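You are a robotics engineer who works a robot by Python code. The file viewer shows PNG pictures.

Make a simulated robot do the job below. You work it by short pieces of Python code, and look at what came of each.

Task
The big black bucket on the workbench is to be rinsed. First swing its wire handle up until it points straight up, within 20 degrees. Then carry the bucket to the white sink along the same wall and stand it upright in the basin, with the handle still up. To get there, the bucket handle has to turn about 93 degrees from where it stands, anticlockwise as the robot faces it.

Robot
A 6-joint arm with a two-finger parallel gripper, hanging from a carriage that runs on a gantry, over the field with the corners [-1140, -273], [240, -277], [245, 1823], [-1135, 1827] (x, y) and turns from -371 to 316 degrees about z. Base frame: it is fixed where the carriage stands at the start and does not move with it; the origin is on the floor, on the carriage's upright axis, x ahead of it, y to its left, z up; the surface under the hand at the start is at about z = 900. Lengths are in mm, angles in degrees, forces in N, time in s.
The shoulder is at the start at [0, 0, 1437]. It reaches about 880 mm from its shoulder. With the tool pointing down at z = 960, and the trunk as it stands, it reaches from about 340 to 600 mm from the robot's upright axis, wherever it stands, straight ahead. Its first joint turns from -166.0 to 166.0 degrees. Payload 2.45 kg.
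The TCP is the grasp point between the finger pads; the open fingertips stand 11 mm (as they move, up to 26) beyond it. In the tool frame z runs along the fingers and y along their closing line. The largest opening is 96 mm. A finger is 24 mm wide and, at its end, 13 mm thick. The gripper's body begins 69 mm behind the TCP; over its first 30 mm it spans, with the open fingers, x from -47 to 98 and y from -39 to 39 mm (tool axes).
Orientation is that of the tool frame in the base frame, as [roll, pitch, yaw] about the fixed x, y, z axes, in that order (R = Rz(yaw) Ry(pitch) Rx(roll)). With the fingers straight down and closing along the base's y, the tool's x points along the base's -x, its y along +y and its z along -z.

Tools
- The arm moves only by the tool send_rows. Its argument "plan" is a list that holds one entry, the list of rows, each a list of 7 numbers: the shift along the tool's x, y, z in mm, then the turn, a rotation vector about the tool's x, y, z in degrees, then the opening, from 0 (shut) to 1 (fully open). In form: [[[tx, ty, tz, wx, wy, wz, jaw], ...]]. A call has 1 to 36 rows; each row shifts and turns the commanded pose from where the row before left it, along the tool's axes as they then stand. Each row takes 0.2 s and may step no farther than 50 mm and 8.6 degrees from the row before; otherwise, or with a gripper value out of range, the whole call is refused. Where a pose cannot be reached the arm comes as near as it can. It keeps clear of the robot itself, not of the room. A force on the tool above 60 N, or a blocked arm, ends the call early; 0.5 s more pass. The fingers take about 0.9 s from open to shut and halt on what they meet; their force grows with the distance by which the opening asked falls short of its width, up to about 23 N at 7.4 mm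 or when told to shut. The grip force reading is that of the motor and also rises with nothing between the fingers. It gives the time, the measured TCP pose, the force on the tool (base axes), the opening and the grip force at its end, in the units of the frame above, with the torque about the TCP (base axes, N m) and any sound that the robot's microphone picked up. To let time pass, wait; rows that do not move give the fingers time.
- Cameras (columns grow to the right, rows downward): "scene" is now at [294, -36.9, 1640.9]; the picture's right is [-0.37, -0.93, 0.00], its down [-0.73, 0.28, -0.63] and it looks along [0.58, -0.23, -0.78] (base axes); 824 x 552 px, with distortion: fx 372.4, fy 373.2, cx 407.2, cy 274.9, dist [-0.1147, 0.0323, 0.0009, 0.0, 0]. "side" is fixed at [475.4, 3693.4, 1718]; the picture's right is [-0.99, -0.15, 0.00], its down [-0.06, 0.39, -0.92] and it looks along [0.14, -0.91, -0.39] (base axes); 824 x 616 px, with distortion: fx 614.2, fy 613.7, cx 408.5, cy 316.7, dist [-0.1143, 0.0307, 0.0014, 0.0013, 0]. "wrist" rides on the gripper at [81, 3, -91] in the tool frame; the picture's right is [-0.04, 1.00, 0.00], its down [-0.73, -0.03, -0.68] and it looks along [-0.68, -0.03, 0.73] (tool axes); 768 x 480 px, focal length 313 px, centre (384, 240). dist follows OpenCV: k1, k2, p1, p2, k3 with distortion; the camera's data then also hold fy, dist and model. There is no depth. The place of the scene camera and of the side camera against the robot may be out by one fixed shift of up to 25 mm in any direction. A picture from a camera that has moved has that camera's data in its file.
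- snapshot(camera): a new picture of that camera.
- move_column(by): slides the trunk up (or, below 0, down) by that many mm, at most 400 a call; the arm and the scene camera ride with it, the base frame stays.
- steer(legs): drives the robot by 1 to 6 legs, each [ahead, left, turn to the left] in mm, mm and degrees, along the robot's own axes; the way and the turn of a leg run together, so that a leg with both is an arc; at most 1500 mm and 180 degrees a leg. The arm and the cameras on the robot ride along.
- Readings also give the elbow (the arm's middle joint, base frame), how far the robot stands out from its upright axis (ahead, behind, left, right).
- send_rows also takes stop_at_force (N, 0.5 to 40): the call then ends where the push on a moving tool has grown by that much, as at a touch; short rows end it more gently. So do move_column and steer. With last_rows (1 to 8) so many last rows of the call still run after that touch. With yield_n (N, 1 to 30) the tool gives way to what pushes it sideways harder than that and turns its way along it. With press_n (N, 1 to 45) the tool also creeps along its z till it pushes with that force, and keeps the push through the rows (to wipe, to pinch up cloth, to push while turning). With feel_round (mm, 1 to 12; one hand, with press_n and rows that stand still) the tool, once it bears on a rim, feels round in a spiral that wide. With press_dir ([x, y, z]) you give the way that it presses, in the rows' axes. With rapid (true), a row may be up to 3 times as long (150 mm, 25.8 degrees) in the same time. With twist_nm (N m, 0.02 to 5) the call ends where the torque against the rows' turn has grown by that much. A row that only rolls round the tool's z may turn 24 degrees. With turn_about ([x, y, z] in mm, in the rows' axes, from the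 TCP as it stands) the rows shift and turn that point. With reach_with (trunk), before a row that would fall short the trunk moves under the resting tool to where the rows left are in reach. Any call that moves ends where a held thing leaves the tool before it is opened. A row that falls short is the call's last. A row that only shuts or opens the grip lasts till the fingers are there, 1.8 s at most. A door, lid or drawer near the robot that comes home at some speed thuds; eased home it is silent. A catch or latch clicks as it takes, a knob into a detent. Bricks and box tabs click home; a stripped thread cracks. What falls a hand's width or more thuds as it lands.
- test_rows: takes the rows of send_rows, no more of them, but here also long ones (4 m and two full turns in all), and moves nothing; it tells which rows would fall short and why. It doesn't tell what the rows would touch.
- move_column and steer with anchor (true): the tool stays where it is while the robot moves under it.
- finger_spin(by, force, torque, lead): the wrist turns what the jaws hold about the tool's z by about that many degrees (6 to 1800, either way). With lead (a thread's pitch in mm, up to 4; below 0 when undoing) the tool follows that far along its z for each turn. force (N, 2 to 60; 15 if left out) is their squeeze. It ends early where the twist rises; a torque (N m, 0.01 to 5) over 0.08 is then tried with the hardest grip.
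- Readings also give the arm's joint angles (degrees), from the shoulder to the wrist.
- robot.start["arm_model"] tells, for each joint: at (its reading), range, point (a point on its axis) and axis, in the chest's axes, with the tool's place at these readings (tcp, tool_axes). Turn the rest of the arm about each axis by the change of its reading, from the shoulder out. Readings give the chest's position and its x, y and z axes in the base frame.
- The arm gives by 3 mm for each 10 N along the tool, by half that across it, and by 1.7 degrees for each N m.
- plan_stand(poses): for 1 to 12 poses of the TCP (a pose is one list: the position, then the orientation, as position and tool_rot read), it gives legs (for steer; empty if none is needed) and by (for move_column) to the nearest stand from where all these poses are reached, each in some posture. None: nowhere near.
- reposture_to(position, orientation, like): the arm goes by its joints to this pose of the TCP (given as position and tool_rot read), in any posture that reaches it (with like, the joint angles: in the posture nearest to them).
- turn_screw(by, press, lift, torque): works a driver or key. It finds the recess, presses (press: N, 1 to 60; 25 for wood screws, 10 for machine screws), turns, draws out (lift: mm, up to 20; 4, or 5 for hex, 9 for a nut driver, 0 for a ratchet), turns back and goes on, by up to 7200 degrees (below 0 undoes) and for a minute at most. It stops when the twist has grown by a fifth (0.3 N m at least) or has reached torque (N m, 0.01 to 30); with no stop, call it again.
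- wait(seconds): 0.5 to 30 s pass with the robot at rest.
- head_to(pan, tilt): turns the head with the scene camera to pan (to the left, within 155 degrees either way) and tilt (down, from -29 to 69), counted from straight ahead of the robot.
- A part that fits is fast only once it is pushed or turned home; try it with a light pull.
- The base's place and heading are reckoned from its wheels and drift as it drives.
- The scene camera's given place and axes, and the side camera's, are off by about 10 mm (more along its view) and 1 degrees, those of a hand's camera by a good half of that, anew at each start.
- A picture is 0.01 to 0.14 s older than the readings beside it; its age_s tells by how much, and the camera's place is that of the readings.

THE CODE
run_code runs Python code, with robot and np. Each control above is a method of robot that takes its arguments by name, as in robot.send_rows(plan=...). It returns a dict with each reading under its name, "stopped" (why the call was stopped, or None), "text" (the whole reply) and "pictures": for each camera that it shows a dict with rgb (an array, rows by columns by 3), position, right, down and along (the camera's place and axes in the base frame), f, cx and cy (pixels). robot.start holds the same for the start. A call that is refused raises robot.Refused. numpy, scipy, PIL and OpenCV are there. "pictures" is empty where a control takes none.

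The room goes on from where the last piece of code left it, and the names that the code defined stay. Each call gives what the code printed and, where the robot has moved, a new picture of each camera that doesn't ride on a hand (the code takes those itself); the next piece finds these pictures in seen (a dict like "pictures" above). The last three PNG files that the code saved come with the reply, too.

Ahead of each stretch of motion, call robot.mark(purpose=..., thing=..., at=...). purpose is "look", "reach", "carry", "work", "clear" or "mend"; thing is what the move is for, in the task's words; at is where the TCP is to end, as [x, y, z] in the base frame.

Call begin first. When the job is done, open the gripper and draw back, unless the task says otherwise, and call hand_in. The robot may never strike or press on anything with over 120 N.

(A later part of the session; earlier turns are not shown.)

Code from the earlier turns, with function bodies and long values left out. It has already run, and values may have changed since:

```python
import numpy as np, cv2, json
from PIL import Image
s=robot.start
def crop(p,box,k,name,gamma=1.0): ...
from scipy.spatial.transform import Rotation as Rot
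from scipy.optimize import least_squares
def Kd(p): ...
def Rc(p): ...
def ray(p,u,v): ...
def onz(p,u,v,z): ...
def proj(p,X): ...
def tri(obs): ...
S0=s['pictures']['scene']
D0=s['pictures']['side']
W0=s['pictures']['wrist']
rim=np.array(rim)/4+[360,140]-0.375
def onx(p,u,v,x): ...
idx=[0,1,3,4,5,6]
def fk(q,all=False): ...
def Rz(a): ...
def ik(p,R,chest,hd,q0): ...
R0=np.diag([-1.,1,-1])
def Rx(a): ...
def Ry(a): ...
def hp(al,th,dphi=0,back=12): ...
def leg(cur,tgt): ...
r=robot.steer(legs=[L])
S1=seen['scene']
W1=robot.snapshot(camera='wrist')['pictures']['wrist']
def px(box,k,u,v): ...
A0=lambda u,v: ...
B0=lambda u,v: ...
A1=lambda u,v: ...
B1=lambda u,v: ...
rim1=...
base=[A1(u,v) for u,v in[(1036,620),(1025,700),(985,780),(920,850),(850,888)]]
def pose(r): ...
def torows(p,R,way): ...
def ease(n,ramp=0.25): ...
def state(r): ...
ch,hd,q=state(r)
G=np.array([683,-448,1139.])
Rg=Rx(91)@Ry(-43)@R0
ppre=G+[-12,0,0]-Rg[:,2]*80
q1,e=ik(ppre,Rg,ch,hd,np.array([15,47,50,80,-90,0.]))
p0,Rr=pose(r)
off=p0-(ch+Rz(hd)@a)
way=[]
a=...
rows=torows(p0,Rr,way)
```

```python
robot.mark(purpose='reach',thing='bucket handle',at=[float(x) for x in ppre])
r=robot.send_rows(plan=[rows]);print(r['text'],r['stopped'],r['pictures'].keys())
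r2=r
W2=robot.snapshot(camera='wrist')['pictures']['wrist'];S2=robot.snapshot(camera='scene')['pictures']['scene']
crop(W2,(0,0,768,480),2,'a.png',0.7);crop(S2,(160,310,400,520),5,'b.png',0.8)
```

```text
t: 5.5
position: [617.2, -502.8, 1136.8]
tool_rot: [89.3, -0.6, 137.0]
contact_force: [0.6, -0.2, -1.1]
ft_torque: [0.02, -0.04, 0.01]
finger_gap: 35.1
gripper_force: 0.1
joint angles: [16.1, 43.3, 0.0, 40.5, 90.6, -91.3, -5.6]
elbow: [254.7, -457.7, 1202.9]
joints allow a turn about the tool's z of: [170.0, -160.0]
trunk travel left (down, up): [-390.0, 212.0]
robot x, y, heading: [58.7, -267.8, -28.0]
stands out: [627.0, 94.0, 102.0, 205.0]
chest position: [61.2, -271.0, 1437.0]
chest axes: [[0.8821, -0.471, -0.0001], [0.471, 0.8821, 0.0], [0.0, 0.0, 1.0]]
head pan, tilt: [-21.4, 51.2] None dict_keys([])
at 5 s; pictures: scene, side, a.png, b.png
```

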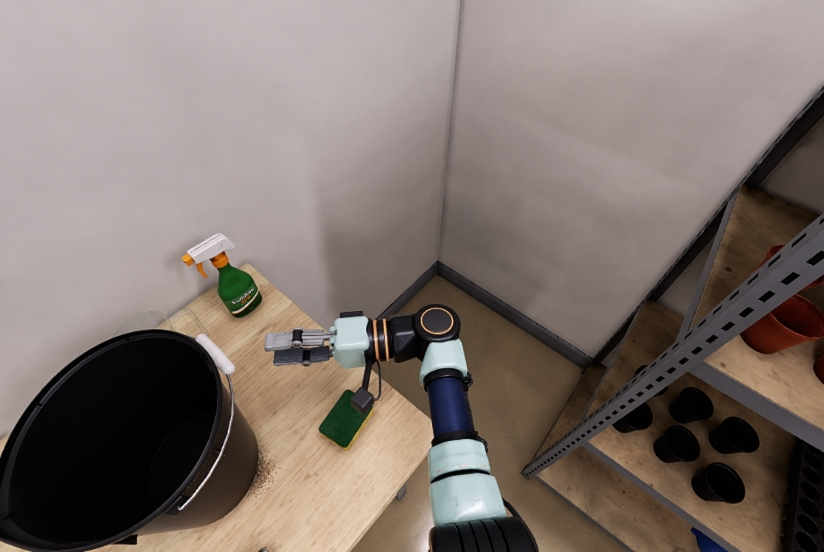

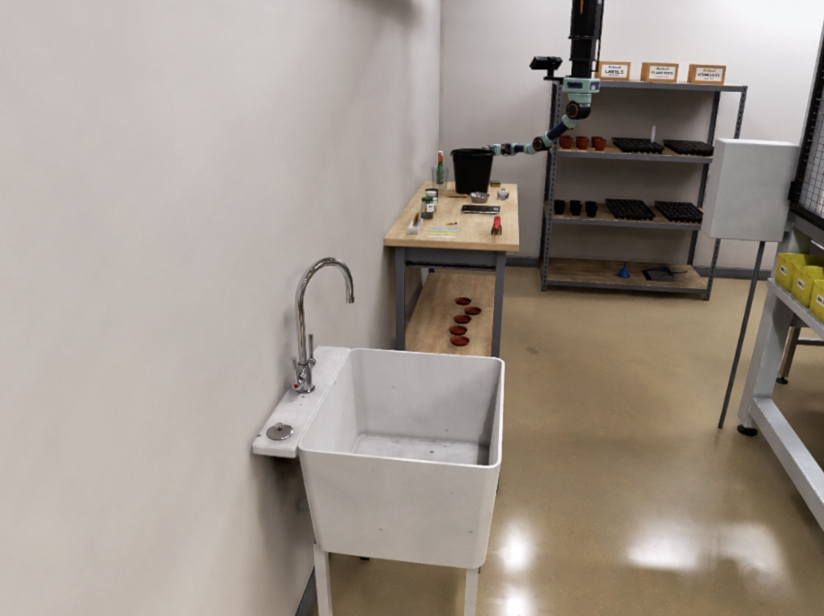

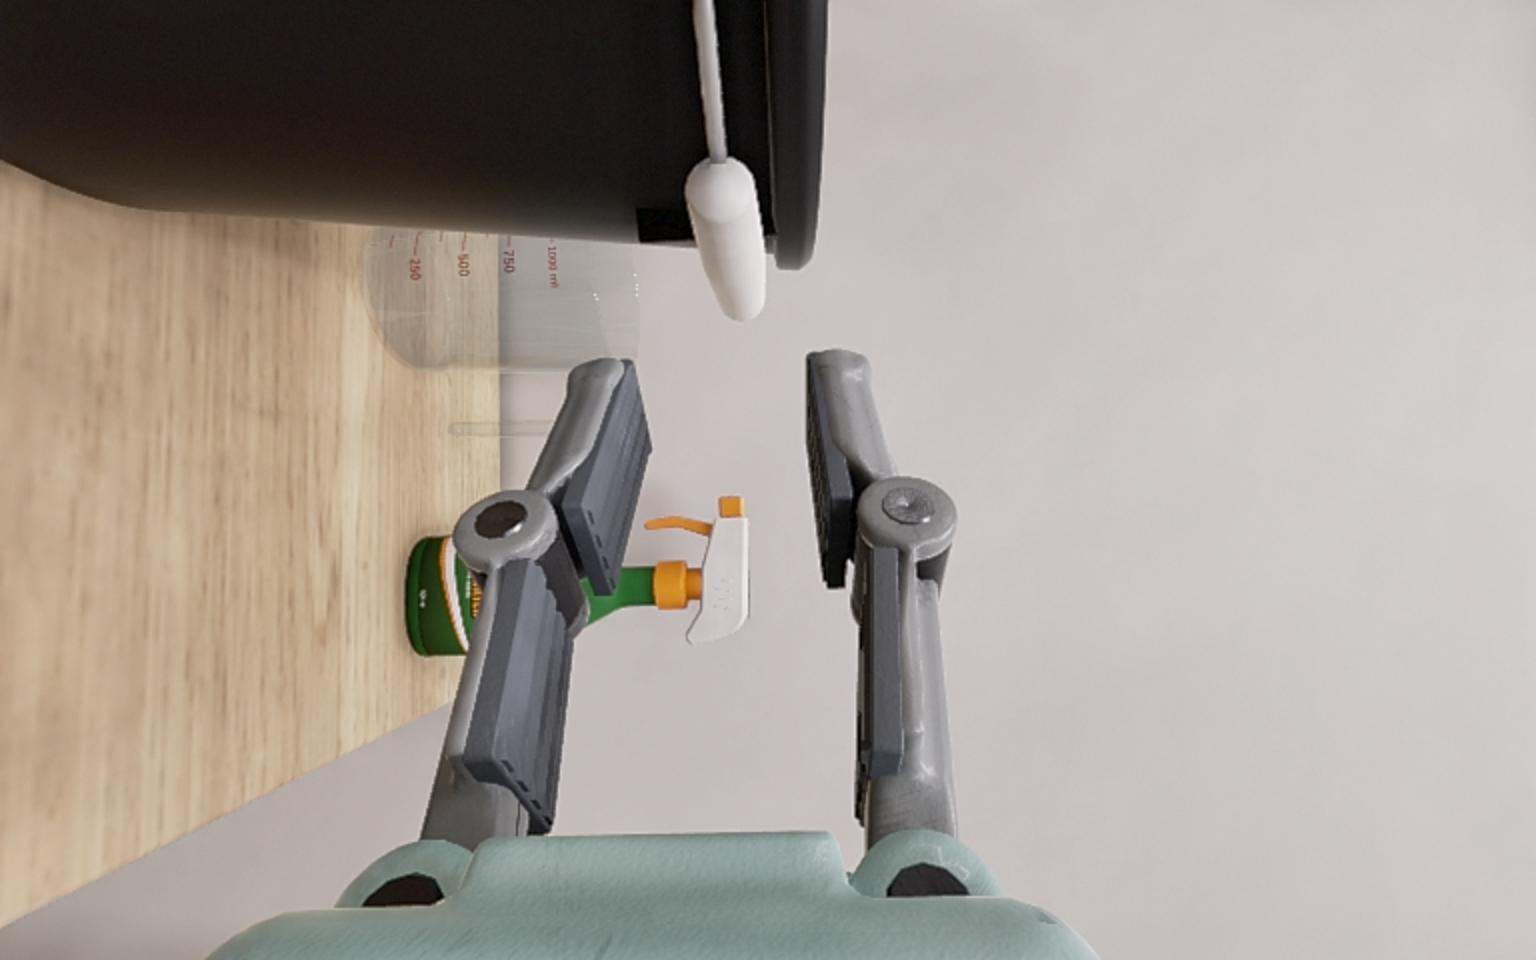

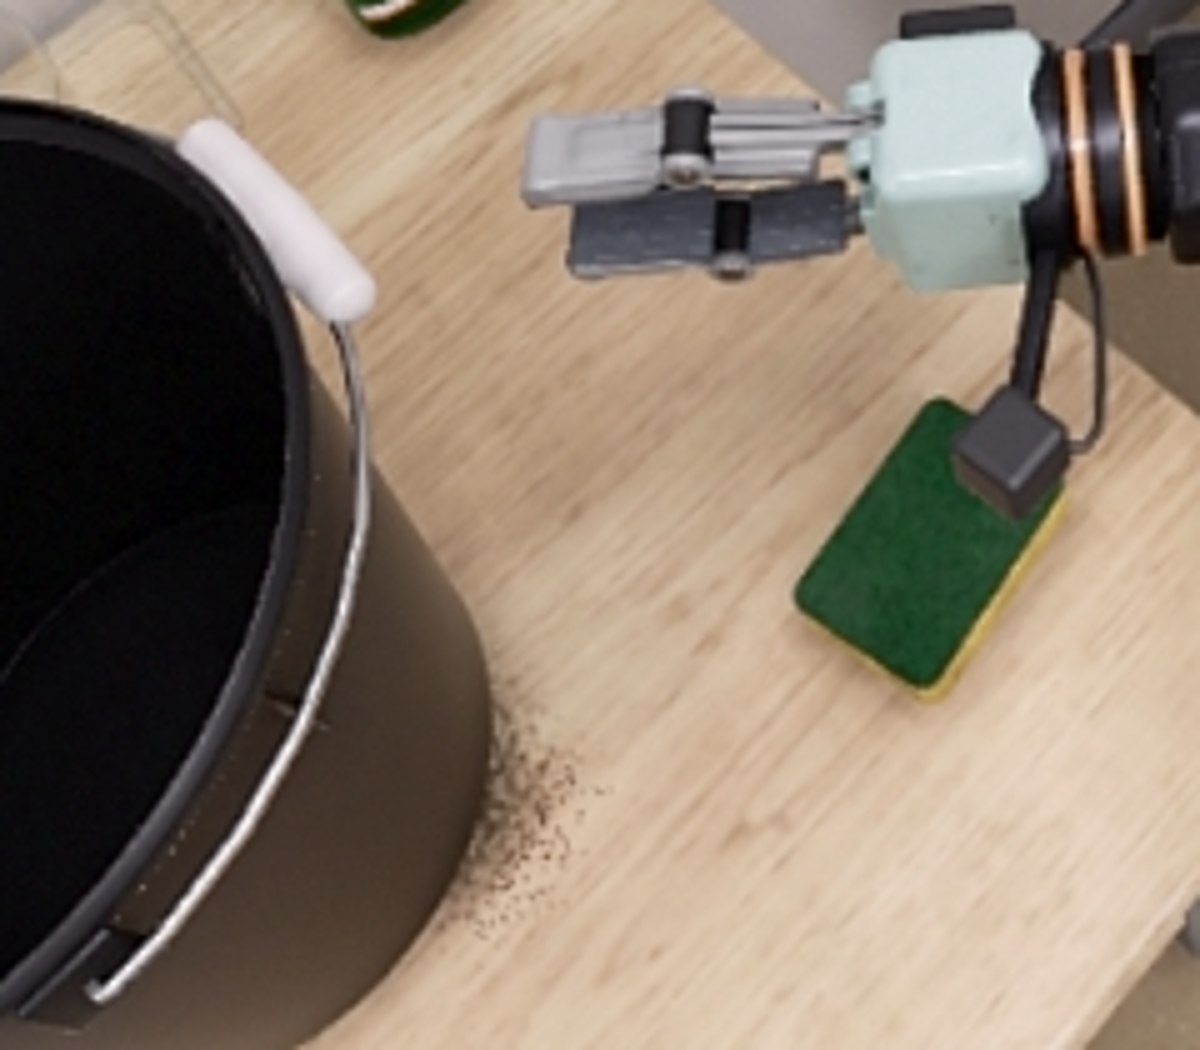

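```python
p2,R2=pose(r2)
WA=lambda u,v:px((0,0),2,u,v)
SB=lambda u,v:px((160,310),5,u,v)
def tl(X,p=None,R=None): return (R2 if R is None else R).T@(X-(p2 if p is None else p))
for nm,a,b in [('low near tip',(630,360),(568,266)),('low far tip',(651,448),(577,190)),('up hinge',(908,505),(684,176)),('low hinge',(500,518),(732,268)),('sleeve near',(719,190),(351,300)),('sleeve far',(742,296),(203,142))]:
    X,e=tri([(W2,*WA(*a)),(S2,*SB(*b))]);print(nm,X,tl(X),e)
for X in ([12,-17.5,25],[-12,-17.5,25],[12,17.5,25],[-12,17.5,25],[-12,30,25],[81,3,-91]):
    Xw=p2+R2@X;print(X,(proj(W2,Xw)[0]+.5)*2,(proj(S2,Xw)[0]-[160,310]+.5)*5)
print(W2['position'])
for a in[(797,269),(719,156),(742,320),(700,243)]:
    d=ray(W2,*WA(*a));n=np.array([-d[1],d[0]]);n/=np.linalg.norm(n);print(a,d*100,'dist to centre',n@(np.array([683,-297])-W2['position'][:2]))
crop(W2,(300,50,450,240),6,'a.png',0.55)
```

```text
low near tip [ 617.2 -488.3 1115. ] [  9.7 -22.1  10.3] [array([ 7.1, 17.4]), array([-2. ,  4.4])]
low far tip [ 637.4 -504.7 1114.2] [-16.3 -22.6  12.1] [array([ 6. , 18.3]), array([-3.1,  4.8])]
up hinge [ 588.9 -521.7 1161.5] [  8.   25.  -32.9] [array([ 7.2, 29. ]), array([-4.4,  4.5])]
low hinge [ 585.3 -521.4 1103.2] [ 10.3 -33.3 -35.8] [array([10. , 30.9]), array([-3.5,  5.1])]
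sleeve near [ 647.5 -436.9 1131.2] [22.8 -6.7 68.8] [array([ 5.1, 12.5]), array([-1.1,  4.2])]
sleeve far [ 731.1 -433.4 1131.3] [-36.   -6.7 128.4] [array([3.3, 9. ]), array([-2. ,  4.2])]
[12, -17.5, 25] [674.1 345.5] [505.9 292.8]
[-12, -17.5, 25] [688.5 434.2] [515.  222.4]
[12, 17.5, 25] [839.4 339.5] [470.  239.7]
[-12, 17.5, 25] [835.7 429.3] [480.6 167.1]
[-12, 30, 25] [888.7 427.6] [467.5 146. ]
[81, 3, -91] [-1667.1  -926.9] [874.7 453.8]
[ 495.5 -515.5 1141.6]
(797, 269) [92.2 38.7  3.6] dist to centre 128.92008618164937
(719, 156) [84.8 52.6 -6.9] dist to centre 86.81870695788535
(742, 320) [94.6 32.1 -5.2] dist to centre 146.6963120232558
(700, 243) [ 89.9  42.5 -10.7] dist to centre 117.40743524548127
at 5 s; pictures: a.png
```

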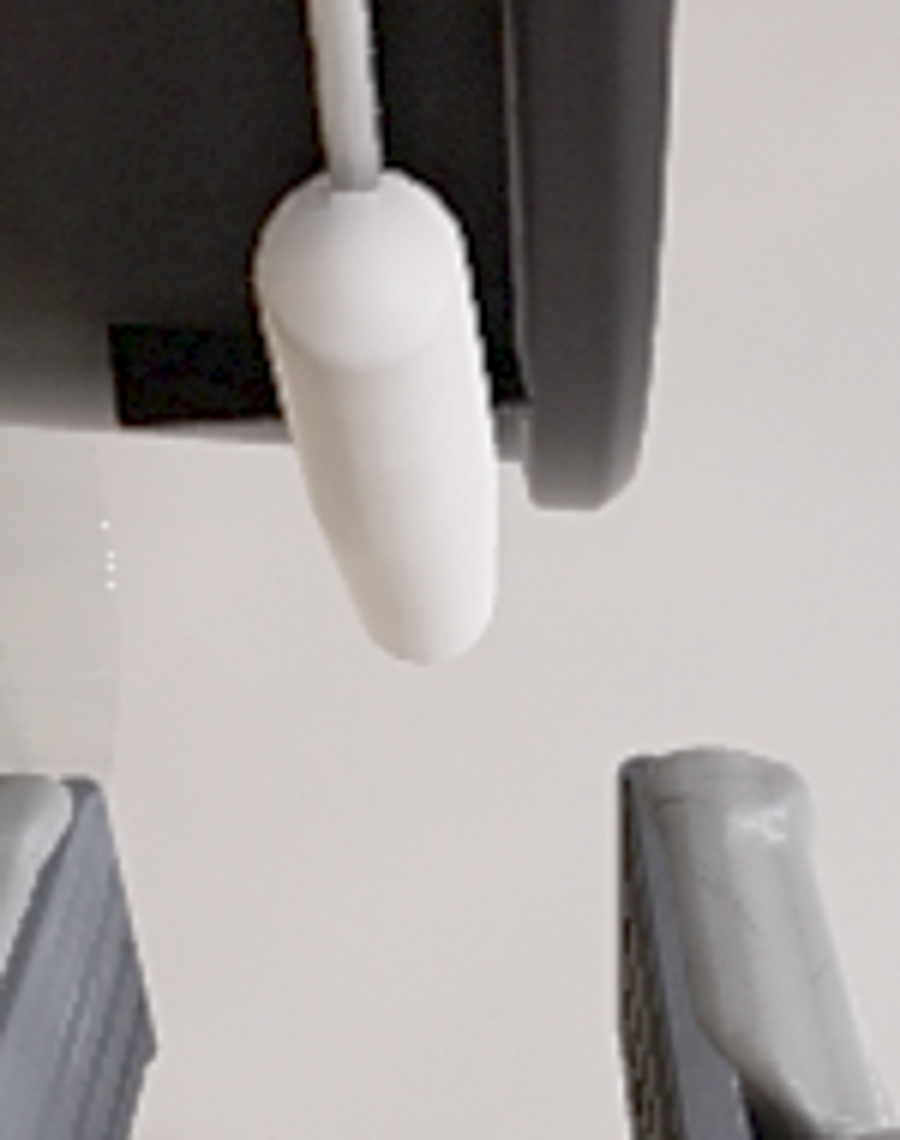

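```python
from PIL import ImageDraw
def sheet(items,name,h=12,k=10,cols=5,gamma=0.75):
    W=(2*h+1)*k;im=Image.new('RGB',(cols*W,((len(items)+cols-1)//cols)*W))
    for i,(nm,p,u,v) in enumerate(items):
        M=np.array([[1/k,0,u-(W/2-.5)/k],[0,1/k,v-(W/2-.5)/k]])
        a=cv2.warpAffine(p['rgb'],M,(W,W),flags=cv2.INTER_CUBIC|cv2.WARP_INVERSE_MAP)
        t=Image.fromarray((255*(a/255.)**gamma).astype(np.uint8));d=ImageDraw.Draw(t);c=W//2
        d.line([c-8,c,c+8,c],fill='red');d.line([c,c-8,c,c+8],fill='red');d.text((3,3),'%s %.1f %.1f'%(nm,u,v),fill='blue');d.rectangle([0,0,W-1,W-1],outline='black')
        im.paste(t,((i%cols)*W,(i//cols)*W))
    im.save(name)
PIC=dict(S0=S0,S1=S1,S2=S2,W0=W0,W1=W1,W2=W2,D0=D0)
F={'tcorner':[('S0',651,375),('W1',366,159),('D0',517,184)],
'nozzle':[('S0',497,161.7),('S2',187,260),('W2',365.7,252.7)],
'trig':[('S0',497,181),('S2',205,276),('W2',323,262)],
'dibber':[('S0',356,289),('W0',426,400)],
'skirt':[('S0',614,271),('S1',439,262),('W1',285,274)],
'tback':[('S1',249,262),('W1',552,432),('D0',425,182)],
'pivot':[('S0',*B0(213,873)),('S1',*A1(731,827)),('S2',*SB(100,993))],
'foot':[('S0',636,496),('S1',525,475),('W1',80,101),('D0',543,290)],
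}
sheet([(n+' '+c,PIC[c],u,v) for n in F for c,u,v in F[n]],'a.png',cols=6)
crop(W0,(80,170,620,350),3,'b.png',0.6)
crop(W2,(215,165,490,310),5,'c.png',0.6)
```

```text
at 5 s; pictures: a.png, b.png, c.png
```

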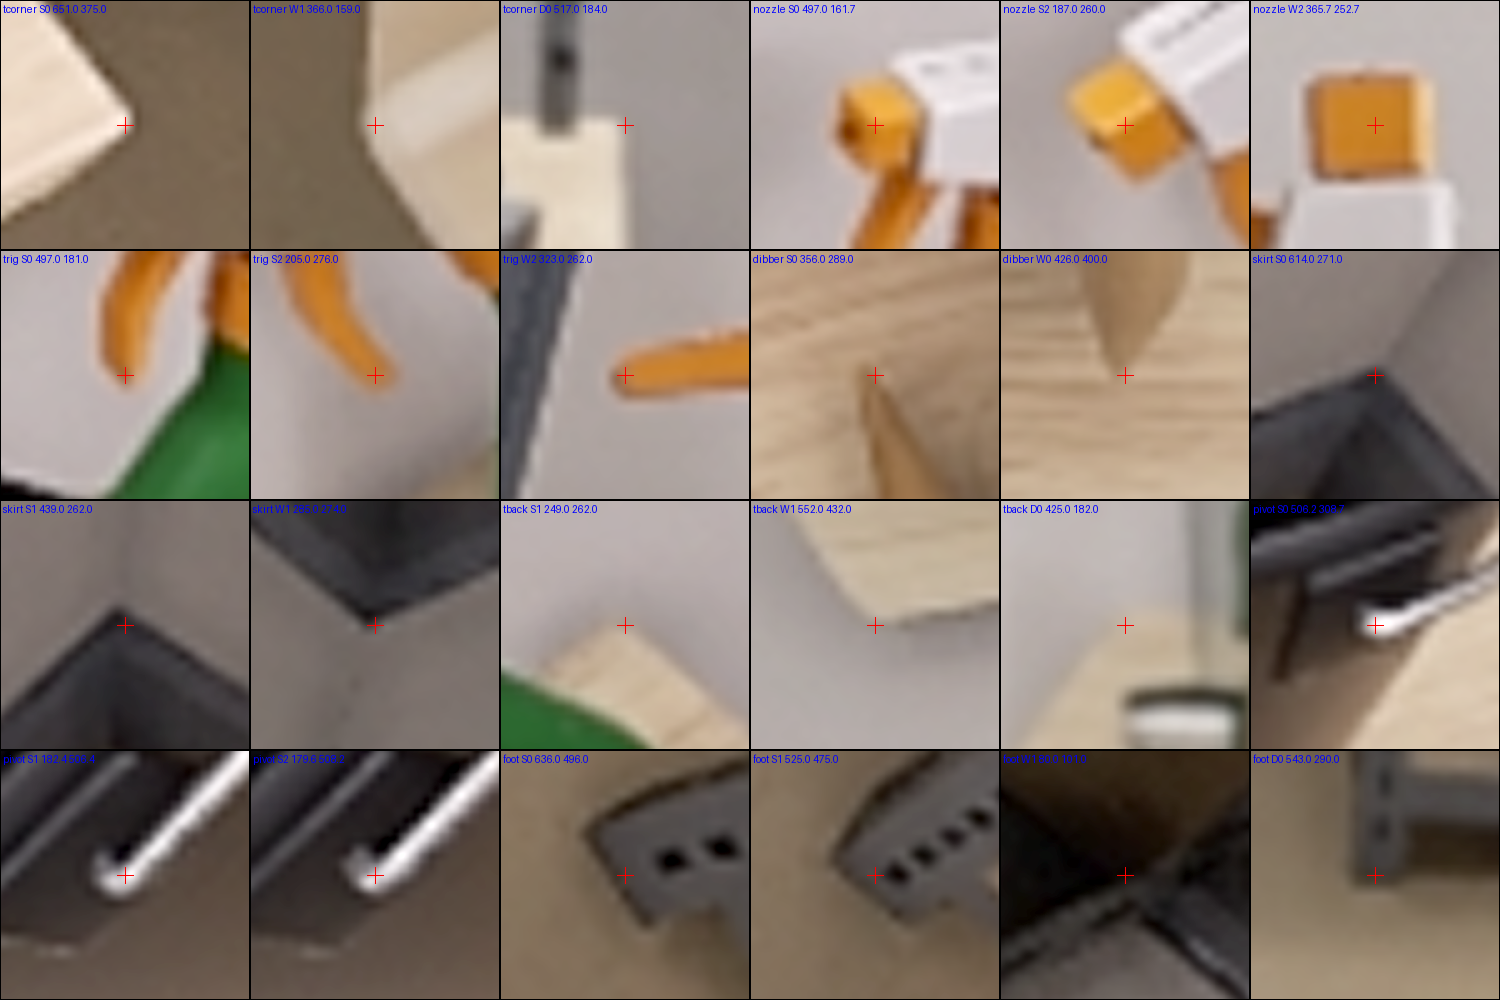

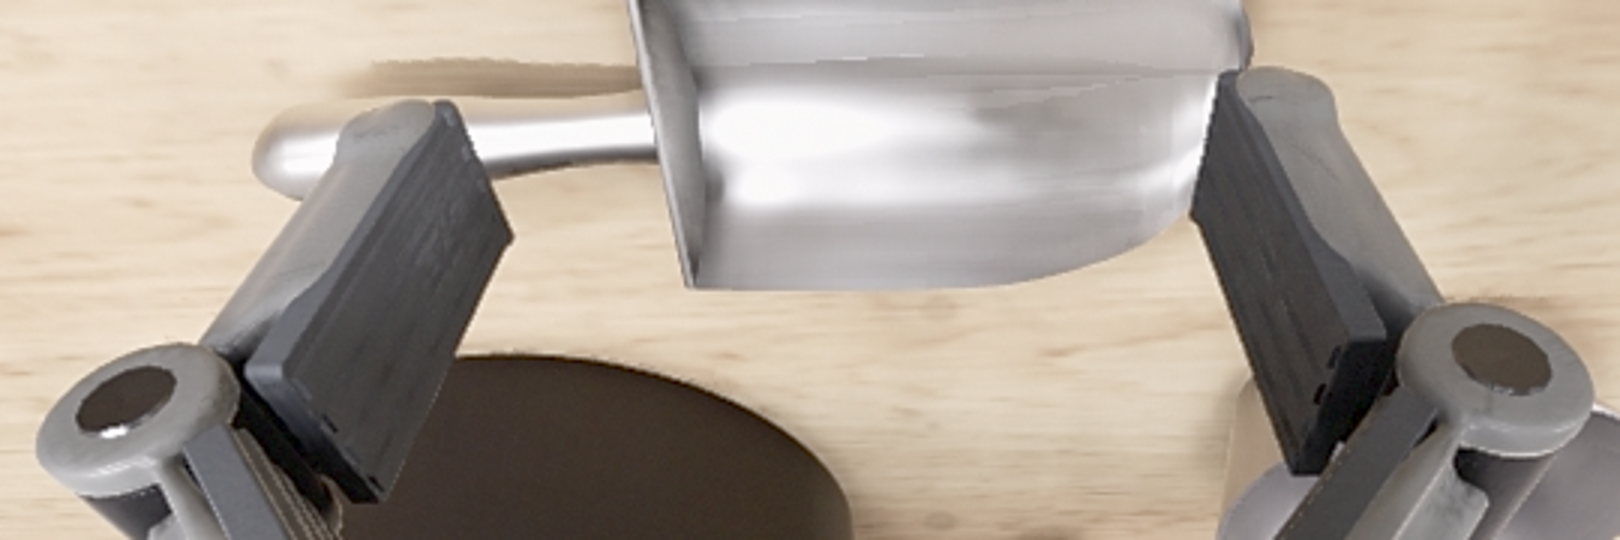

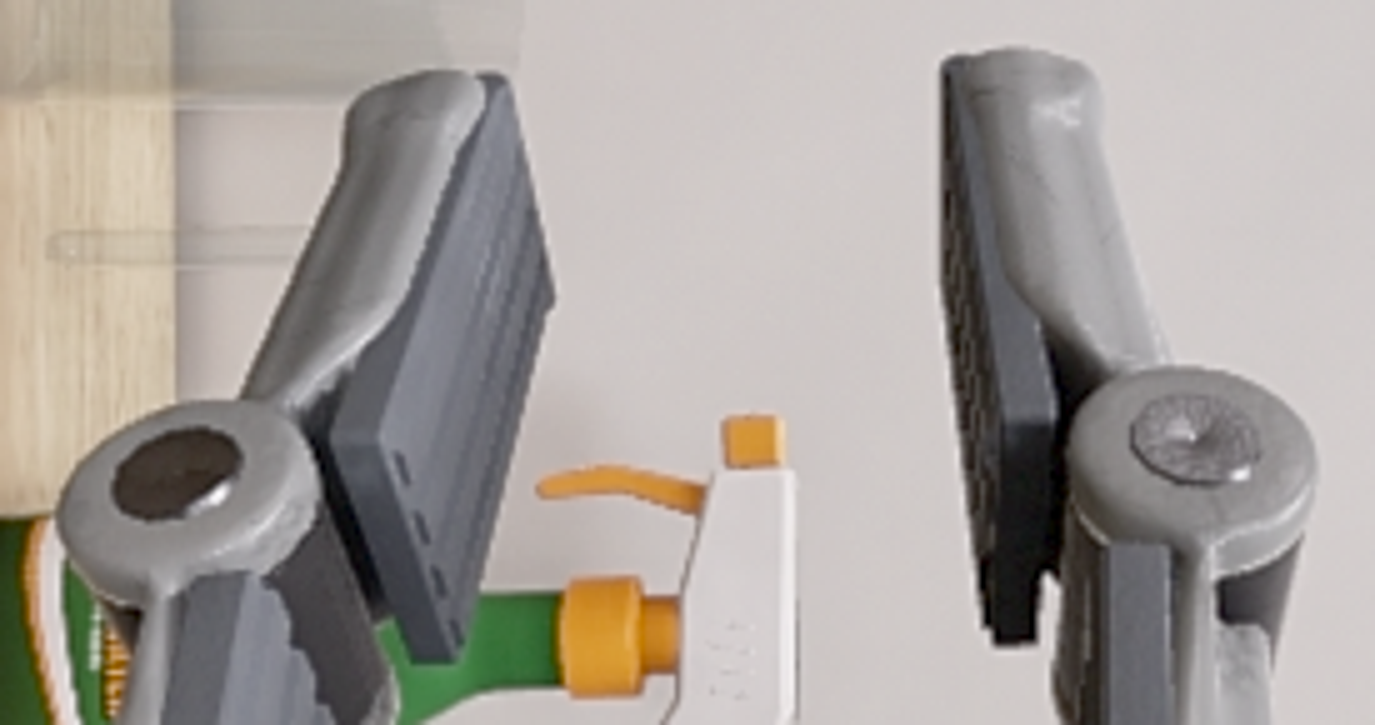

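```python
WB=lambda u,v:px((80,170),3,u,v);WC=lambda u,v:px((215,165),5,u,v);WD=lambda u,v:px((300,50),6,u,v)
F={'tcorner':[('S0',651.6,374.6),('W1',365.7,160.2),('D0',516.6,183.4)],
'nozzle':[('S0',497.3,161.7),('S2',187.2,259.5),('W2',365.3,252.9)],
'trig':[('S0',497,181.3),('S2',205.5,276.2),('W2',322.3,262.4)],
'dibber':[('S0',355.2,288.2),('W0',425.6,400.2)],
'skirt':[('S0',614.4,270.4),('S1',438.4,260.3),('W1',284.4,274.4)],
'tback':[('S1',248,260.8),('W1',552,432.7)],
'pivot':[('S0',*B0(213,873)),('S1',181.9,506.5),('S2',179.4,508.3)],
'foot':[('S0',632,491.6),('S1',520.7,473.5)],
'm1':[('S0',*A0(125,503)),('S1',*A1(45,855))],
'm2':[('S0',*A0(173,285)),('S1',*A1(170,408))],
'm3':[('S0',*A0(424,213)),('S1',*A1(520,150))],
'm4':[('S0',*A0(668,330)),('S1',*A1(823,213))],
'snear':[('S2',*SB(350,298)),('W2',*WD(362,272)),('S1',*B1(620,538))],
'sfar':[('S2',*SB(203,142)),('W2',*WD(425,595)),('S1',*B1(328,222))],
}
names=list(F)
def corr(p,e,sh=np.zeros(4)):
    q=dict(p);R=Rc(p);Rn=Rot.from_rotvec(np.radians(e[3:6])).as_matrix()@R@Rz(sh[3]).T
    q['position']=np.array(p['position'])+R.T@e[:3]+sh[:3];q['right'],q['down'],q['along']=Rn;return q
ps,Rs=pose(s)
def cams(x):
    es,ew,ed=x[:6],x[6:12],x[12:18];sh0=x[18:22];sh1=x[22:26]
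    return dict(S0=corr(S0,es,sh0),S1=corr(S1,es,sh1),S2=corr(S2,es),W0=corr(W0,ew,sh0),W1=corr(W1,ew,sh1),W2=corr(W2,ew),D0=corr(D0,ed))
def resid(x,show=False):
    c=cams(x);w,L,z0,z2,hx,hy,hz,yc,dg=x[26:35];o=[]
    def add(nm,cam,X,uv,sg=0.7):
        e=proj(cam,X)[0]-uv;o.extend(e/sg)
        if show: print(nm,e)
    for i,n in enumerate(names):
        for k,u,v in F[n]: add(n+k,c[k],x[35+3*i:38+3*i],(u,v))
    w0=corr(W0,x[6:12])
    for cam,p,R,g,zt,f,pts in[(w0,ps,Rs,96.2,z0,WB,[[(452,103),(513,237),(280,372),(383,500),(126,398)],[(1220,72),(1191,215),(1347,340),(1292,473),(1501,359)]]),(c['W2'],p2,R2,35.1,z2,WC,[[(506,76),(554,300),(380,438),(455,660),(177,473)],[(943,60),(940,283),(1002,420),(992,641),(1197,438)]])]:
        for sg,pp in zip((-1,1),pts):
            y=sg*(g/2+dg)
            for X,uv in zip([(w,y,zt),(-w,y,zt),(w,y,zt-L),(-w,y,zt-L),(hx,y+sg*hy,zt-hz)],pp): add('pad',cam,p+R@X,f(*uv),1.0)
    for X,uv in[((hx,17.55+dg+hy,z2-hz),SB(684,174)),((hx,-17.55-dg-hy,z2-hz),SB(732,267)),((w,-17.55-dg,z2),SB(567,264)),((-yc*.097,yc,-221.6),(437,320))]: add('sf',c['S2'],p2+R2@X,uv,0.7 if X[2]>-200 else 5)
    o.extend(x[:3]/18);o.extend(x[3:6]/1);o.extend(x[6:9]/6);o.extend(x[9:12]/.6);o.extend(x[12:15]/18);o.extend(x[15:18]/1)
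    o.extend(x[18:22]/[4,4,1,.3]);o.extend(x[22:26]/[2,2,1,.2])
    o.extend([(w-11.5)/1,(z0-11)/1,(yc-50)/10,dg/1])
    o.append((x[35+2]-x[35+3*5+2])/1);o.append(x[35+3*7+2]/3)
    return np.array(o)
x0=np.r_[np.zeros(26),11.5,38,11,22,12,10,46,50,0,np.concatenate([tri([(PIC[k],u,v) for k,u,v in F[n]])[0] for n in names])]
sol=least_squares(resid,x0,loss='soft_l1');X=sol.x
resid(X,True)
np.set_printoptions(precision=2)
print('scene',X[:6],'wrist',X[6:12],'side',X[12:18],'sh',X[18:26],'fing',X[26:35],sep='\n')
for i,n in enumerate(names):print(n,X[35+3*i:38+3*i])
```

```text
tcornerS0 [-0.2 -0. ]
tcornerW1 [-0. -0.]
tcornerD0 [-0.  0.]
nozzleS0 [-0.1 -0.3]
nozzleS2 [ 0.4 -0. ]
nozzleW2 [-0.  -0.2]
trigS0 [ 0.2 -0.2]
trigS2 [ 0.1 -0.2]
trigW2 [-0.2 -0.3]
dibberS0 [ 1.1 -0.5]
dibberW0 [ 0.5 -0.1]
skirtS0 [-0.2  0.3]
skirtS1 [-0.3 -0. ]
skirtW1 [-0.4  0.3]
tbackS1 [-0.5  0.7]
tbackW1 [-0.4  0.4]
pivotS0 [0.1 0.3]
pivotS1 [-0.3 -0. ]
pivotS2 [ 0.1 -0.1]
footS0 [0.2 0. ]
footS1 [-0.2  0. ]
m1S0 [0.1 0.2]
m1S1 [-0.1 -0.1]
m2S0 [-0.1 -0.4]
m2S1 [0.2 0.2]
m3S0 [-0.  -0.1]
m3S1 [0. 0.]
m4S0 [-0.  -0.1]
m4S1 [0.1 0.1]
snearS2 [0.1 0.1]
snearW2 [-0. -0.]
snearS1 [-0.1 -0.1]
sfarS2 [ 0.2 -0.2]
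sfarW2 [-0.  -0.1]
sfarS1 [-0.2  0.1]
pad [3.8 1. ]
pad [ 2.1 -0.5]
pad [ 8.9 -0.6]
pad [6.4 0.2]
pad [8.3 0.3]
pad [3.6 2.6]
pad [ 3.1 -0.4]
pad [ 1.4 -0.3]
pad [0.5 1. ]
pad [1.5 0.1]
pad [-7.   0.3]
pad [-7.  -1.6]
pad [-4.7 -0.4]
pad [-4.4  0.6]
pad [-7.3 -0.2]
pad [-1.3  0.1]
pad [-0.9 -1. ]
pad [-5.7 -0.8]
pad [-5.   1.2]
pad [-3.7  0.1]
sf [-0.2 -0.1]
sf [-0.2  1.2]
sf [0.1 0.1]
sf [-3.4 -3.1]
scene
[-13.01   3.21   0.96   0.6    0.52   0.04]
wrist
[ 8.2  -0.56 -0.19 -0.94 -0.57 -0.11]
side
[-1.31  0.78  0.39  0.2   0.33  0.03]
sh
[ 2.41 -0.59  0.39  0.06  0.66  3.94  0.22  0.09]
fing
[11.72 43.93 10.84 24.75 12.92 12.29 47.81 45.41  2.26]
tcorner [ 394.62 -624.16  900.41]
nozzle [ 926.78 -492.54 1117.74]
trig [ 924.26 -502.75 1058.32]
dibber [846.31 -96.61 907.51]
skirt [ 1068.9  -1553.31    60.26]
tback [1047.42 -622.63  900.32]
pivot [ 539.67 -279.91 1150.13]
foot [ 144.79 -924.17   -0.16]
m1 [ 682.23 -139.18 1157.83]
m2 [ 803.57 -205.96 1157.02]
m3 [ 806.14 -341.44 1158.  ]
m4 [ 689.82 -410.89 1157.96]
snear [ 652.68 -423.9  1138.82]
sfar [ 733.27 -421.57 1139.59]
at 5 s; pictures: none, as the robot has not moved
```

```python
c=cams(X);PTS={n:X[35+3*i:38+3*i] for i,n in enumerate(names)}
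ES,EW,ED=X[:6].copy(),X[6:12].copy(),X[12:18].copy()
for z in (1160,1165,1170):
  for p,rr in((c['S0'],rim[2:-3]),(c['S1'],rim1)):
    P=np.array([onz(p,u,v,z) for u,v in rr])
    f=least_squares(lambda c:np.hypot(P[:,0]-c[0],P[:,1]-c[1])-c[2],[700,-280,140])
    print(z,f.x,f.fun.round(1))
cc=np.array([686,-275.])
o=c['W2']['position']
for nm,a in[('rim low',(532,505)),('rim mid',(590,508)),('rim top',(638,455)),('wall',(510,460)),('sl lo',(253,268)),('sl hi',(470,268))]:
    d=ray(c['W2'],*WD(*a));n=np.array([-d[1],d[0]]);n/=np.linalg.norm(n)
    t=((cc if nm[:2]!='sl' else PTS['snear'][:2])-o[:2])@d[:2]/(d[:2]@d[:2]);print(nm,'R',n@(cc-o[:2]),o+t*d)
# finger pads in tool frame via wrist cam
for nm,xx,uv in[('low near',11.7,(506,76)),('low far',-11.7,(554,300)),('up near',11.7,(943,60)),('up far',-11.7,(940,283)),('low base',11.7,(380,438)),('up base',11.7,(1002,420))]:
    d=R2.T@ray(c['W2'],*WC(*uv));oo=tl(o);Y=oo+d*(xx-oo[0])/d[0];print(nm,Y,p2+R2@Y)
print('wire',[np.linalg.norm(onz(c['S2'],*SB(u,v),z)[:2]-cc).round(1) for u,v,z in[(338,328,1140),(358,420,1141),(362,520,1142),(340,620,1143),(300,735,1145),(240,840,1147),(170,920,1148),(100,993,1150)]])
print('rim near sleeve',[onz(c['S1'],*B1(u,v),1160) for u,v in[(280,245),(350,305),(410,380),(460,450),(500,520),(530,640),(545,780)]])
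```

```text
1160 [ 690.35 -278.53  142.9 ] [-3.4  1.3  1.5  1.3  1.  -1.3 -1.1 -1.5 -0.4  0.4  1.8  0.3  0. ]
1160 [ 688.03 -275.31  142.58] [-1.5 -0.9  0.9  0.9  1.1  0.3 -0.3 -0.4 -1.6 -1.1  0.   1.2  0.2  1.
  0.2]
1165 [ 686.26 -275.87  141.41] [-3.3  1.3  1.5  1.3  1.  -1.3 -1.1 -1.5 -0.4  0.4  1.7  0.3  0. ]
1165 [ 684.09 -276.9   141.09] [-1.5 -0.9  0.9  0.9  1.1  0.3 -0.3 -0.4 -1.5 -1.1  0.   1.2  0.2  0.9
  0.2]
1170 [ 682.18 -273.22  139.91] [-3.3  1.3  1.5  1.3  1.  -1.3 -1.1 -1.4 -0.4  0.4  1.7  0.3  0. ]
1170 [ 680.14 -278.49  139.6 ] [-1.5 -0.9  0.9  0.9  1.1  0.3 -0.3 -0.4 -1.5 -1.1  0.   1.2  0.2  0.9
  0.2]
rim low R 142.79690828105083 [ 743.72 -405.61 1154.33]
rim mid R 143.58364723180887 [ 743.66 -406.5  1162.22]
rim top R 137.074410360216 [ 744.03 -399.19 1169.19]
wall R 136.83670675725932 [ 744.03 -398.92 1151.63]
sl lo R 110.70768089442522 [ 652.28 -423.21 1129.31]
sl hi R 112.18878655433979 [ 652.75 -424.02 1148.3 ]
low near [ 11.7  -16.84  24.81] [ 625.58 -476.41 1120.39]
low far [-11.7  -16.28  23.37] [ 641.71 -493.43 1120.68]
up near [11.7  20.37 24.86] [ 625.59 -476.97 1157.6 ]
up far [-11.7   20.19  23.97] [ 642.09 -493.58 1157.16]
low base [ 11.7  -18.24 -19.41] [ 595.42 -508.72 1118.45]
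up base [ 11.7   21.61 -19.62] [ 595.25 -509.51 1158.29]
wire [np.float64(146.5), np.float64(146.2), np.float64(147.5), np.float64(146.8), np.float64(148.1), np.float64(148.4), np.float64(146.2), np.float64(146.5)]
rim near sleeve [array([ 718.04, -414.84, 1160.  ]), array([ 700.74, -416.92, 1160.  ]), array([ 682.9 , -416.56, 1160.  ]), array([ 667.42, -415.6 , 1160.  ]), array([ 653.46, -413.64, 1160.  ]), array([ 634.51, -406.55, 1160.  ]), array([ 615.48, -396.66, 1160.  ])]
at 5 s; pictures: none, as the robot has not moved
```

```python
C=np.array([687,-276,1149.5]);YAW=1.6
def hpose(al,a,rho,th=43):
    B=Rz(YAW)@Rx(al)
    return C+B@np.array([a,0,rho]),B@Ry(-th)@R0
from scipy.spatial.transform import Slerp
def line(p,R,p1,R1,j0,j1,n,ramp=0.3):
    sl=Slerp([0,1],Rot.from_matrix([R,R1]))
    return [(p+(p1-p)*u,sl(min(u,1)).as_matrix(),j0+(j1-j0)*min(u,1)) for u in ease(n,ramp)]
pe,Re=hpose(93.5,-43,167.5);print(pe)
ch,hd,q=state(r2);print(ik(pe,Re,ch,hd,q))
rows=torows(p2,R2,line(p2,R2,pe,Re,.36,.36,7,.45))
t=robot.test_rows(plan=[rows])['text'];print(t)
if 'every row' in t:
    robot.mark(purpose='reach',thing='bucket handle',at=[float(x) for x in pe])
    r=r3=robot.send_rows(plan=[rows]);print(r['text'],r['stopped'])
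    def look():
        return corr(robot.snapshot(camera='wrist')['pictures']['wrist'],EW),corr(robot.snapshot(camera='scene')['pictures']['scene'],ES)
    W3,S3=look()
    crop(W3,(150,40,600,340),3,'a.png',0.6);crop(S3,(170,310,310,430),8,'b.png',0.8)
```

```text
[ 648.68 -444.32 1139.27]
(array([  9.58,  40.18,  45.23,  92.86, -86.35,  -2.39]), np.float64(1.44316328004035e-13))
rows 7 max step 14.0 0.6
every row is in reach
t: 7.1
position: [649.1, -444.9, 1141.5]
tool_rot: [87.5, -2.2, 138.7]
contact_force: [0.1, 0.3, 0.1]
ft_torque: [-0.03, 0.02, 0.01]
finger_gap: 35.1
gripper_force: 0.0
joint angles: [9.6, 41.0, 0.0, 44.1, 92.8, -86.6, -2.8]
elbow: [266.8, -428.6, 1193.3]
joints allow a turn about the tool's z of: [170.0, -170.0]
trunk travel left (down, up): [-390.0, 212.0]
robot x, y, heading: [58.7, -267.8, -28.0]
stands out: [631.0, 94.0, 152.0, 140.0]
chest position: [61.4, -271.1, 1437.0]
chest axes: [[0.8821, -0.471, 0.0002], [0.471, 0.8821, 0.0], [-0.0002, 0.0001, 1.0]]
head pan, tilt: [-21.4, 51.2] None
at 7 s; pictures: scene, side, a.png, b.png
```

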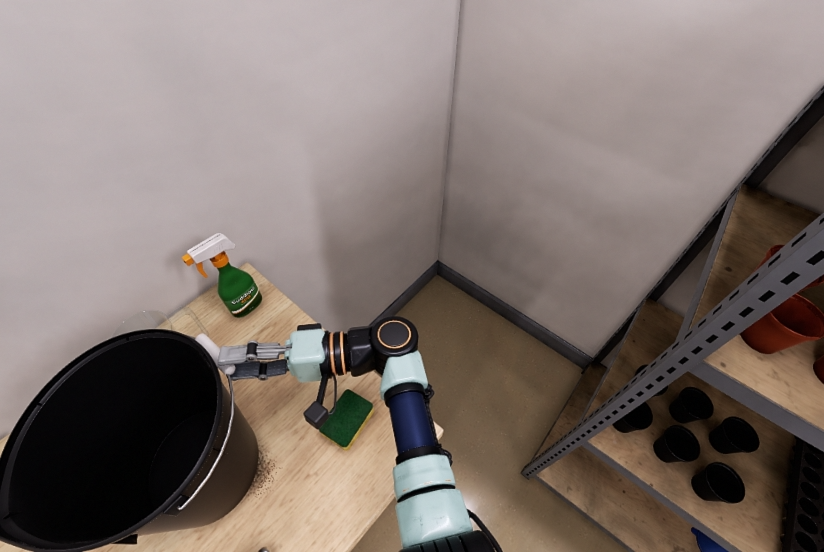

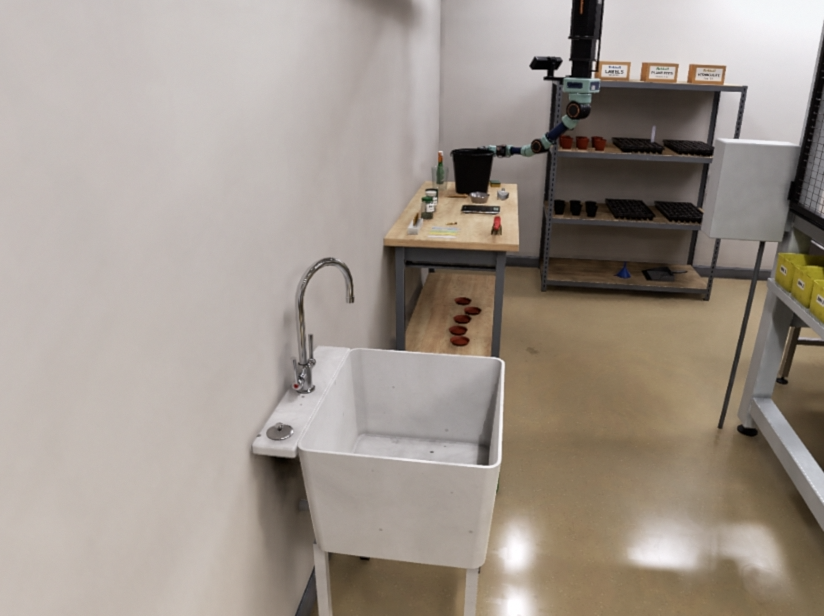

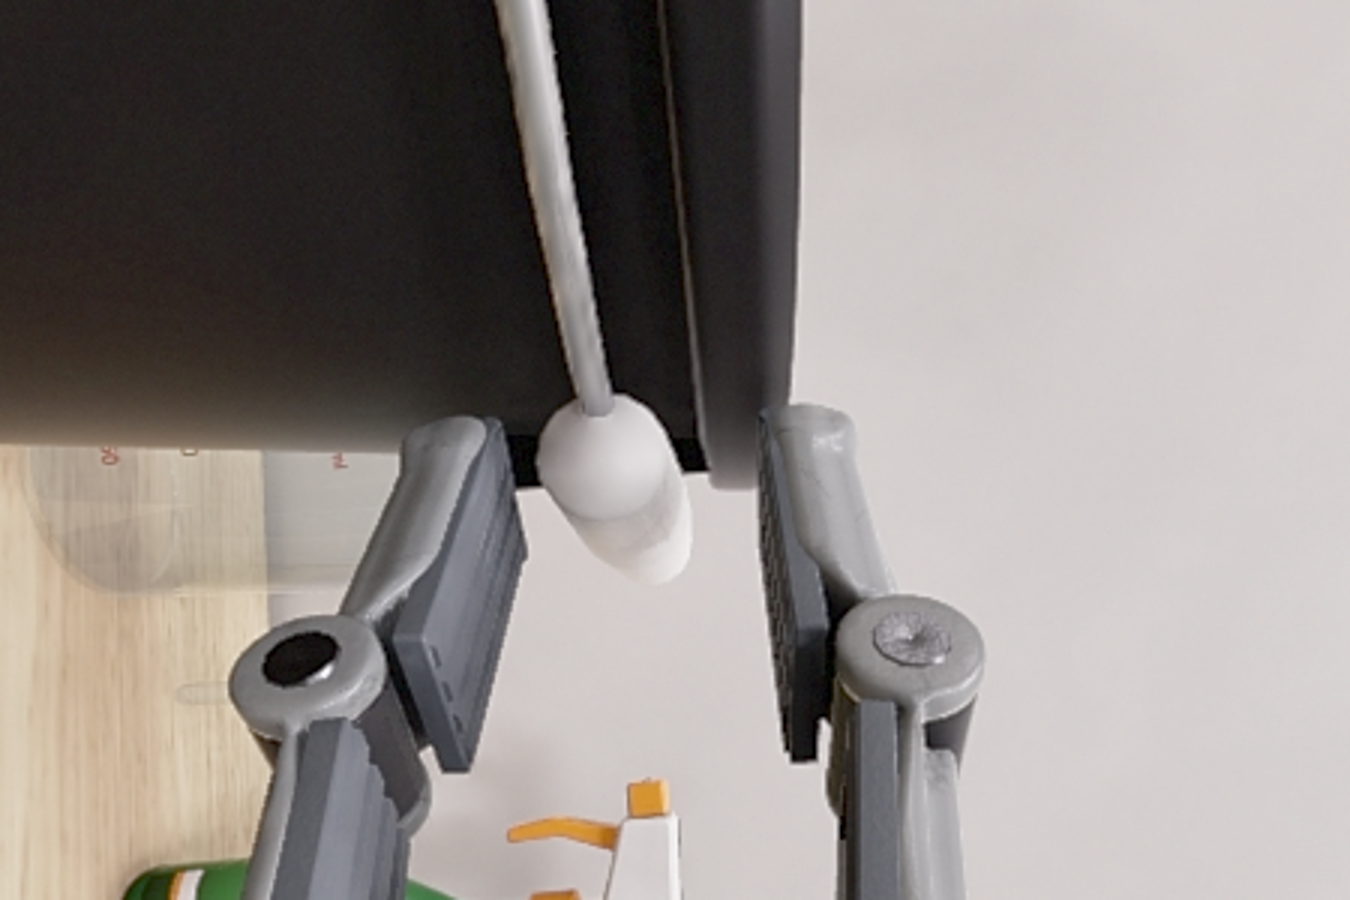

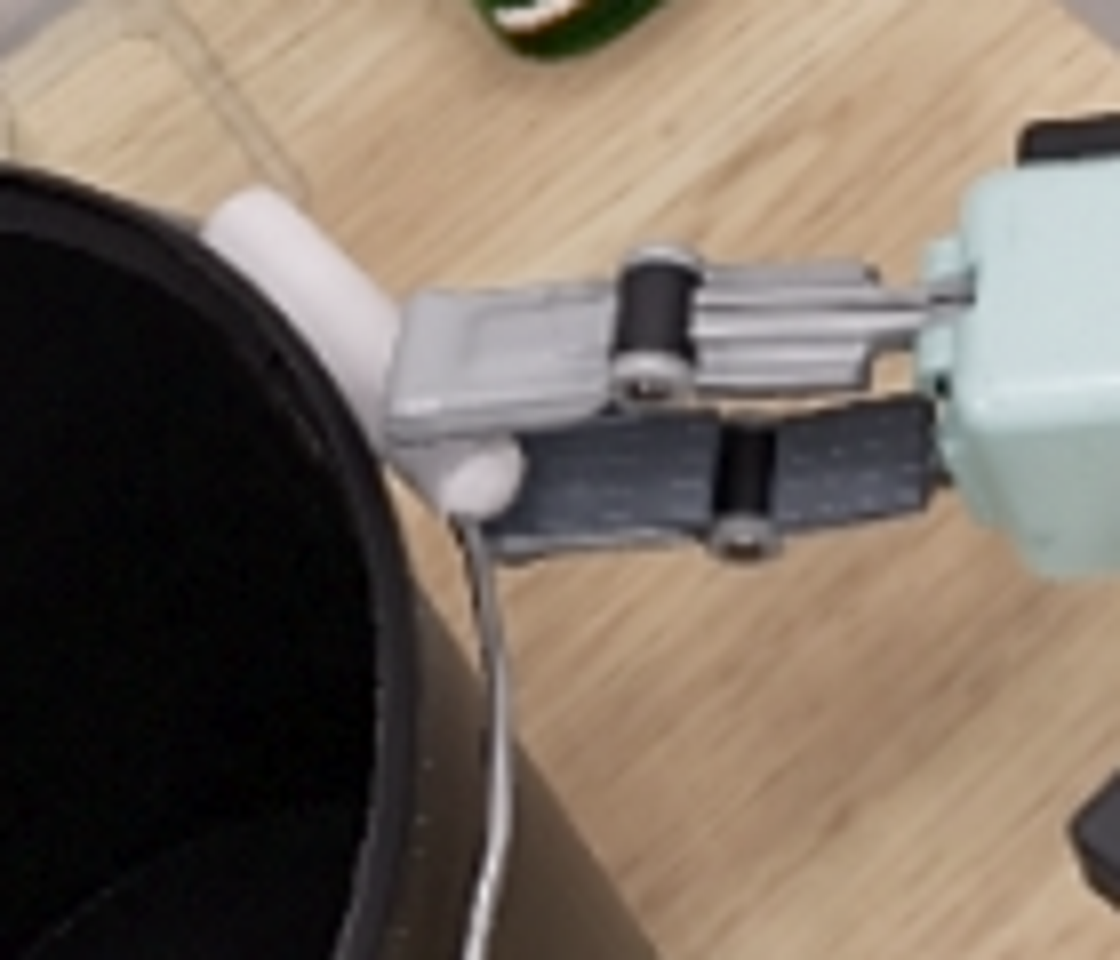

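```python
def sm(x): x=np.clip(x,0,1);return x*x*(3-2*x)
def sw(al):
    u=sm((70-al)/38)
    return hpose(al,-43+41*u,167.5-19.5*u,43-4*sm((60-al)/60))
p3,R3=pose(r3);ch,hd,q=state(r3)
for al in (90,70,60,50,40,30,20,10,0):
    p,R=sw(al);q,e=ik(p,R,ch,hd,q);print(al,p,q,round(e,1))
way=[(*sw(92.7+(67-92.7)*u),.36) for u in ease(9,.35)]
rows=torows(p3,R3,way)
t=robot.test_rows(plan=[rows])['text'];print(t)
if 'every row' in t:
    robot.mark(purpose='work',thing='bucket handle',at=[float(x) for x in sw(0)[0]])
    r=r4=robot.send_rows(plan=[rows]);print(r['text'],r['stopped'],way[-1][0])
    W4,S4=look()
    crop(W4,(150,40,600,340),3,'a.png',0.6);crop(S4,(110,270,310,530),4,'b.png',0.8)
```

```text
90 [ 648.69 -444.64 1149.5 ] [  9.63  39.33  50.6   90.   -86.24  -0.07] 0.0
70 [ 648.41 -434.54 1206.79] [  8.01  38.43  73.53  73.9  -88.94   9.08] 0.0
60 [ 655.01 -419.12 1231.58] [  5.24  39.69  81.18  65.45 -91.02  11.49] 0.0
50 [ 669.48 -396.79 1250.41] [  0.9   42.    85.65  56.13 -92.98  12.11] 0.0
40 [ 683.01 -372.71 1264.58] [ -4.04  44.51  88.49  46.31 -95.63  11.41] 0.0
30 [ 687.07 -350.03 1277.67] [ -8.96  46.42  92.    36.37 -99.77  10.01] 0.0
20 [ 686.41 -326.66 1288.57] [ -14.35   47.84   95.35   25.79 -104.22    7.46] 0.0
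10 [ 685.72 -301.75 1295.25] [ -20.44   48.8    97.57   14.16 -107.46    3.47] 0.0
0 [ 685.   -276.06 1297.5 ] [ -26.95   48.99   98.72    1.75 -108.73   -1.49] 0.0
rows 9 max step 11.1 3.8
every row is in reach
t: 9.4
position: [648.6, -433.0, 1214.1]
tool_rot: [107.4, 15.2, 141.1]
contact_force: [-0.7, -0.6, -0.9]
ft_torque: [-0.02, -0.01, 0.02]
finger_gap: 35.1
gripper_force: 0.1
joint angles: [7.4, 39.2, 0.0, 75.2, 71.5, -89.7, 9.7]
elbow: [267.2, -415.7, 1184.6]
joints allow a turn about the tool's z of: [160.0, -180.0]
trunk travel left (down, up): [-390.0, 212.0]
robot x, y, heading: [58.7, -267.8, -28.0]
stands out: [623.0, 94.0, 171.0, 134.0]
chest position: [61.3, -271.1, 1437.0]
chest axes: [[0.8821, -0.471, 0.0], [0.471, 0.8821, 0.0], [0.0, 0.0, 1.0]]
head pan, tilt: [-21.4, 51.2] None [ 649.04 -430.99 1214.81]
at 9 s; pictures: scene, side, a.png, b.png
```

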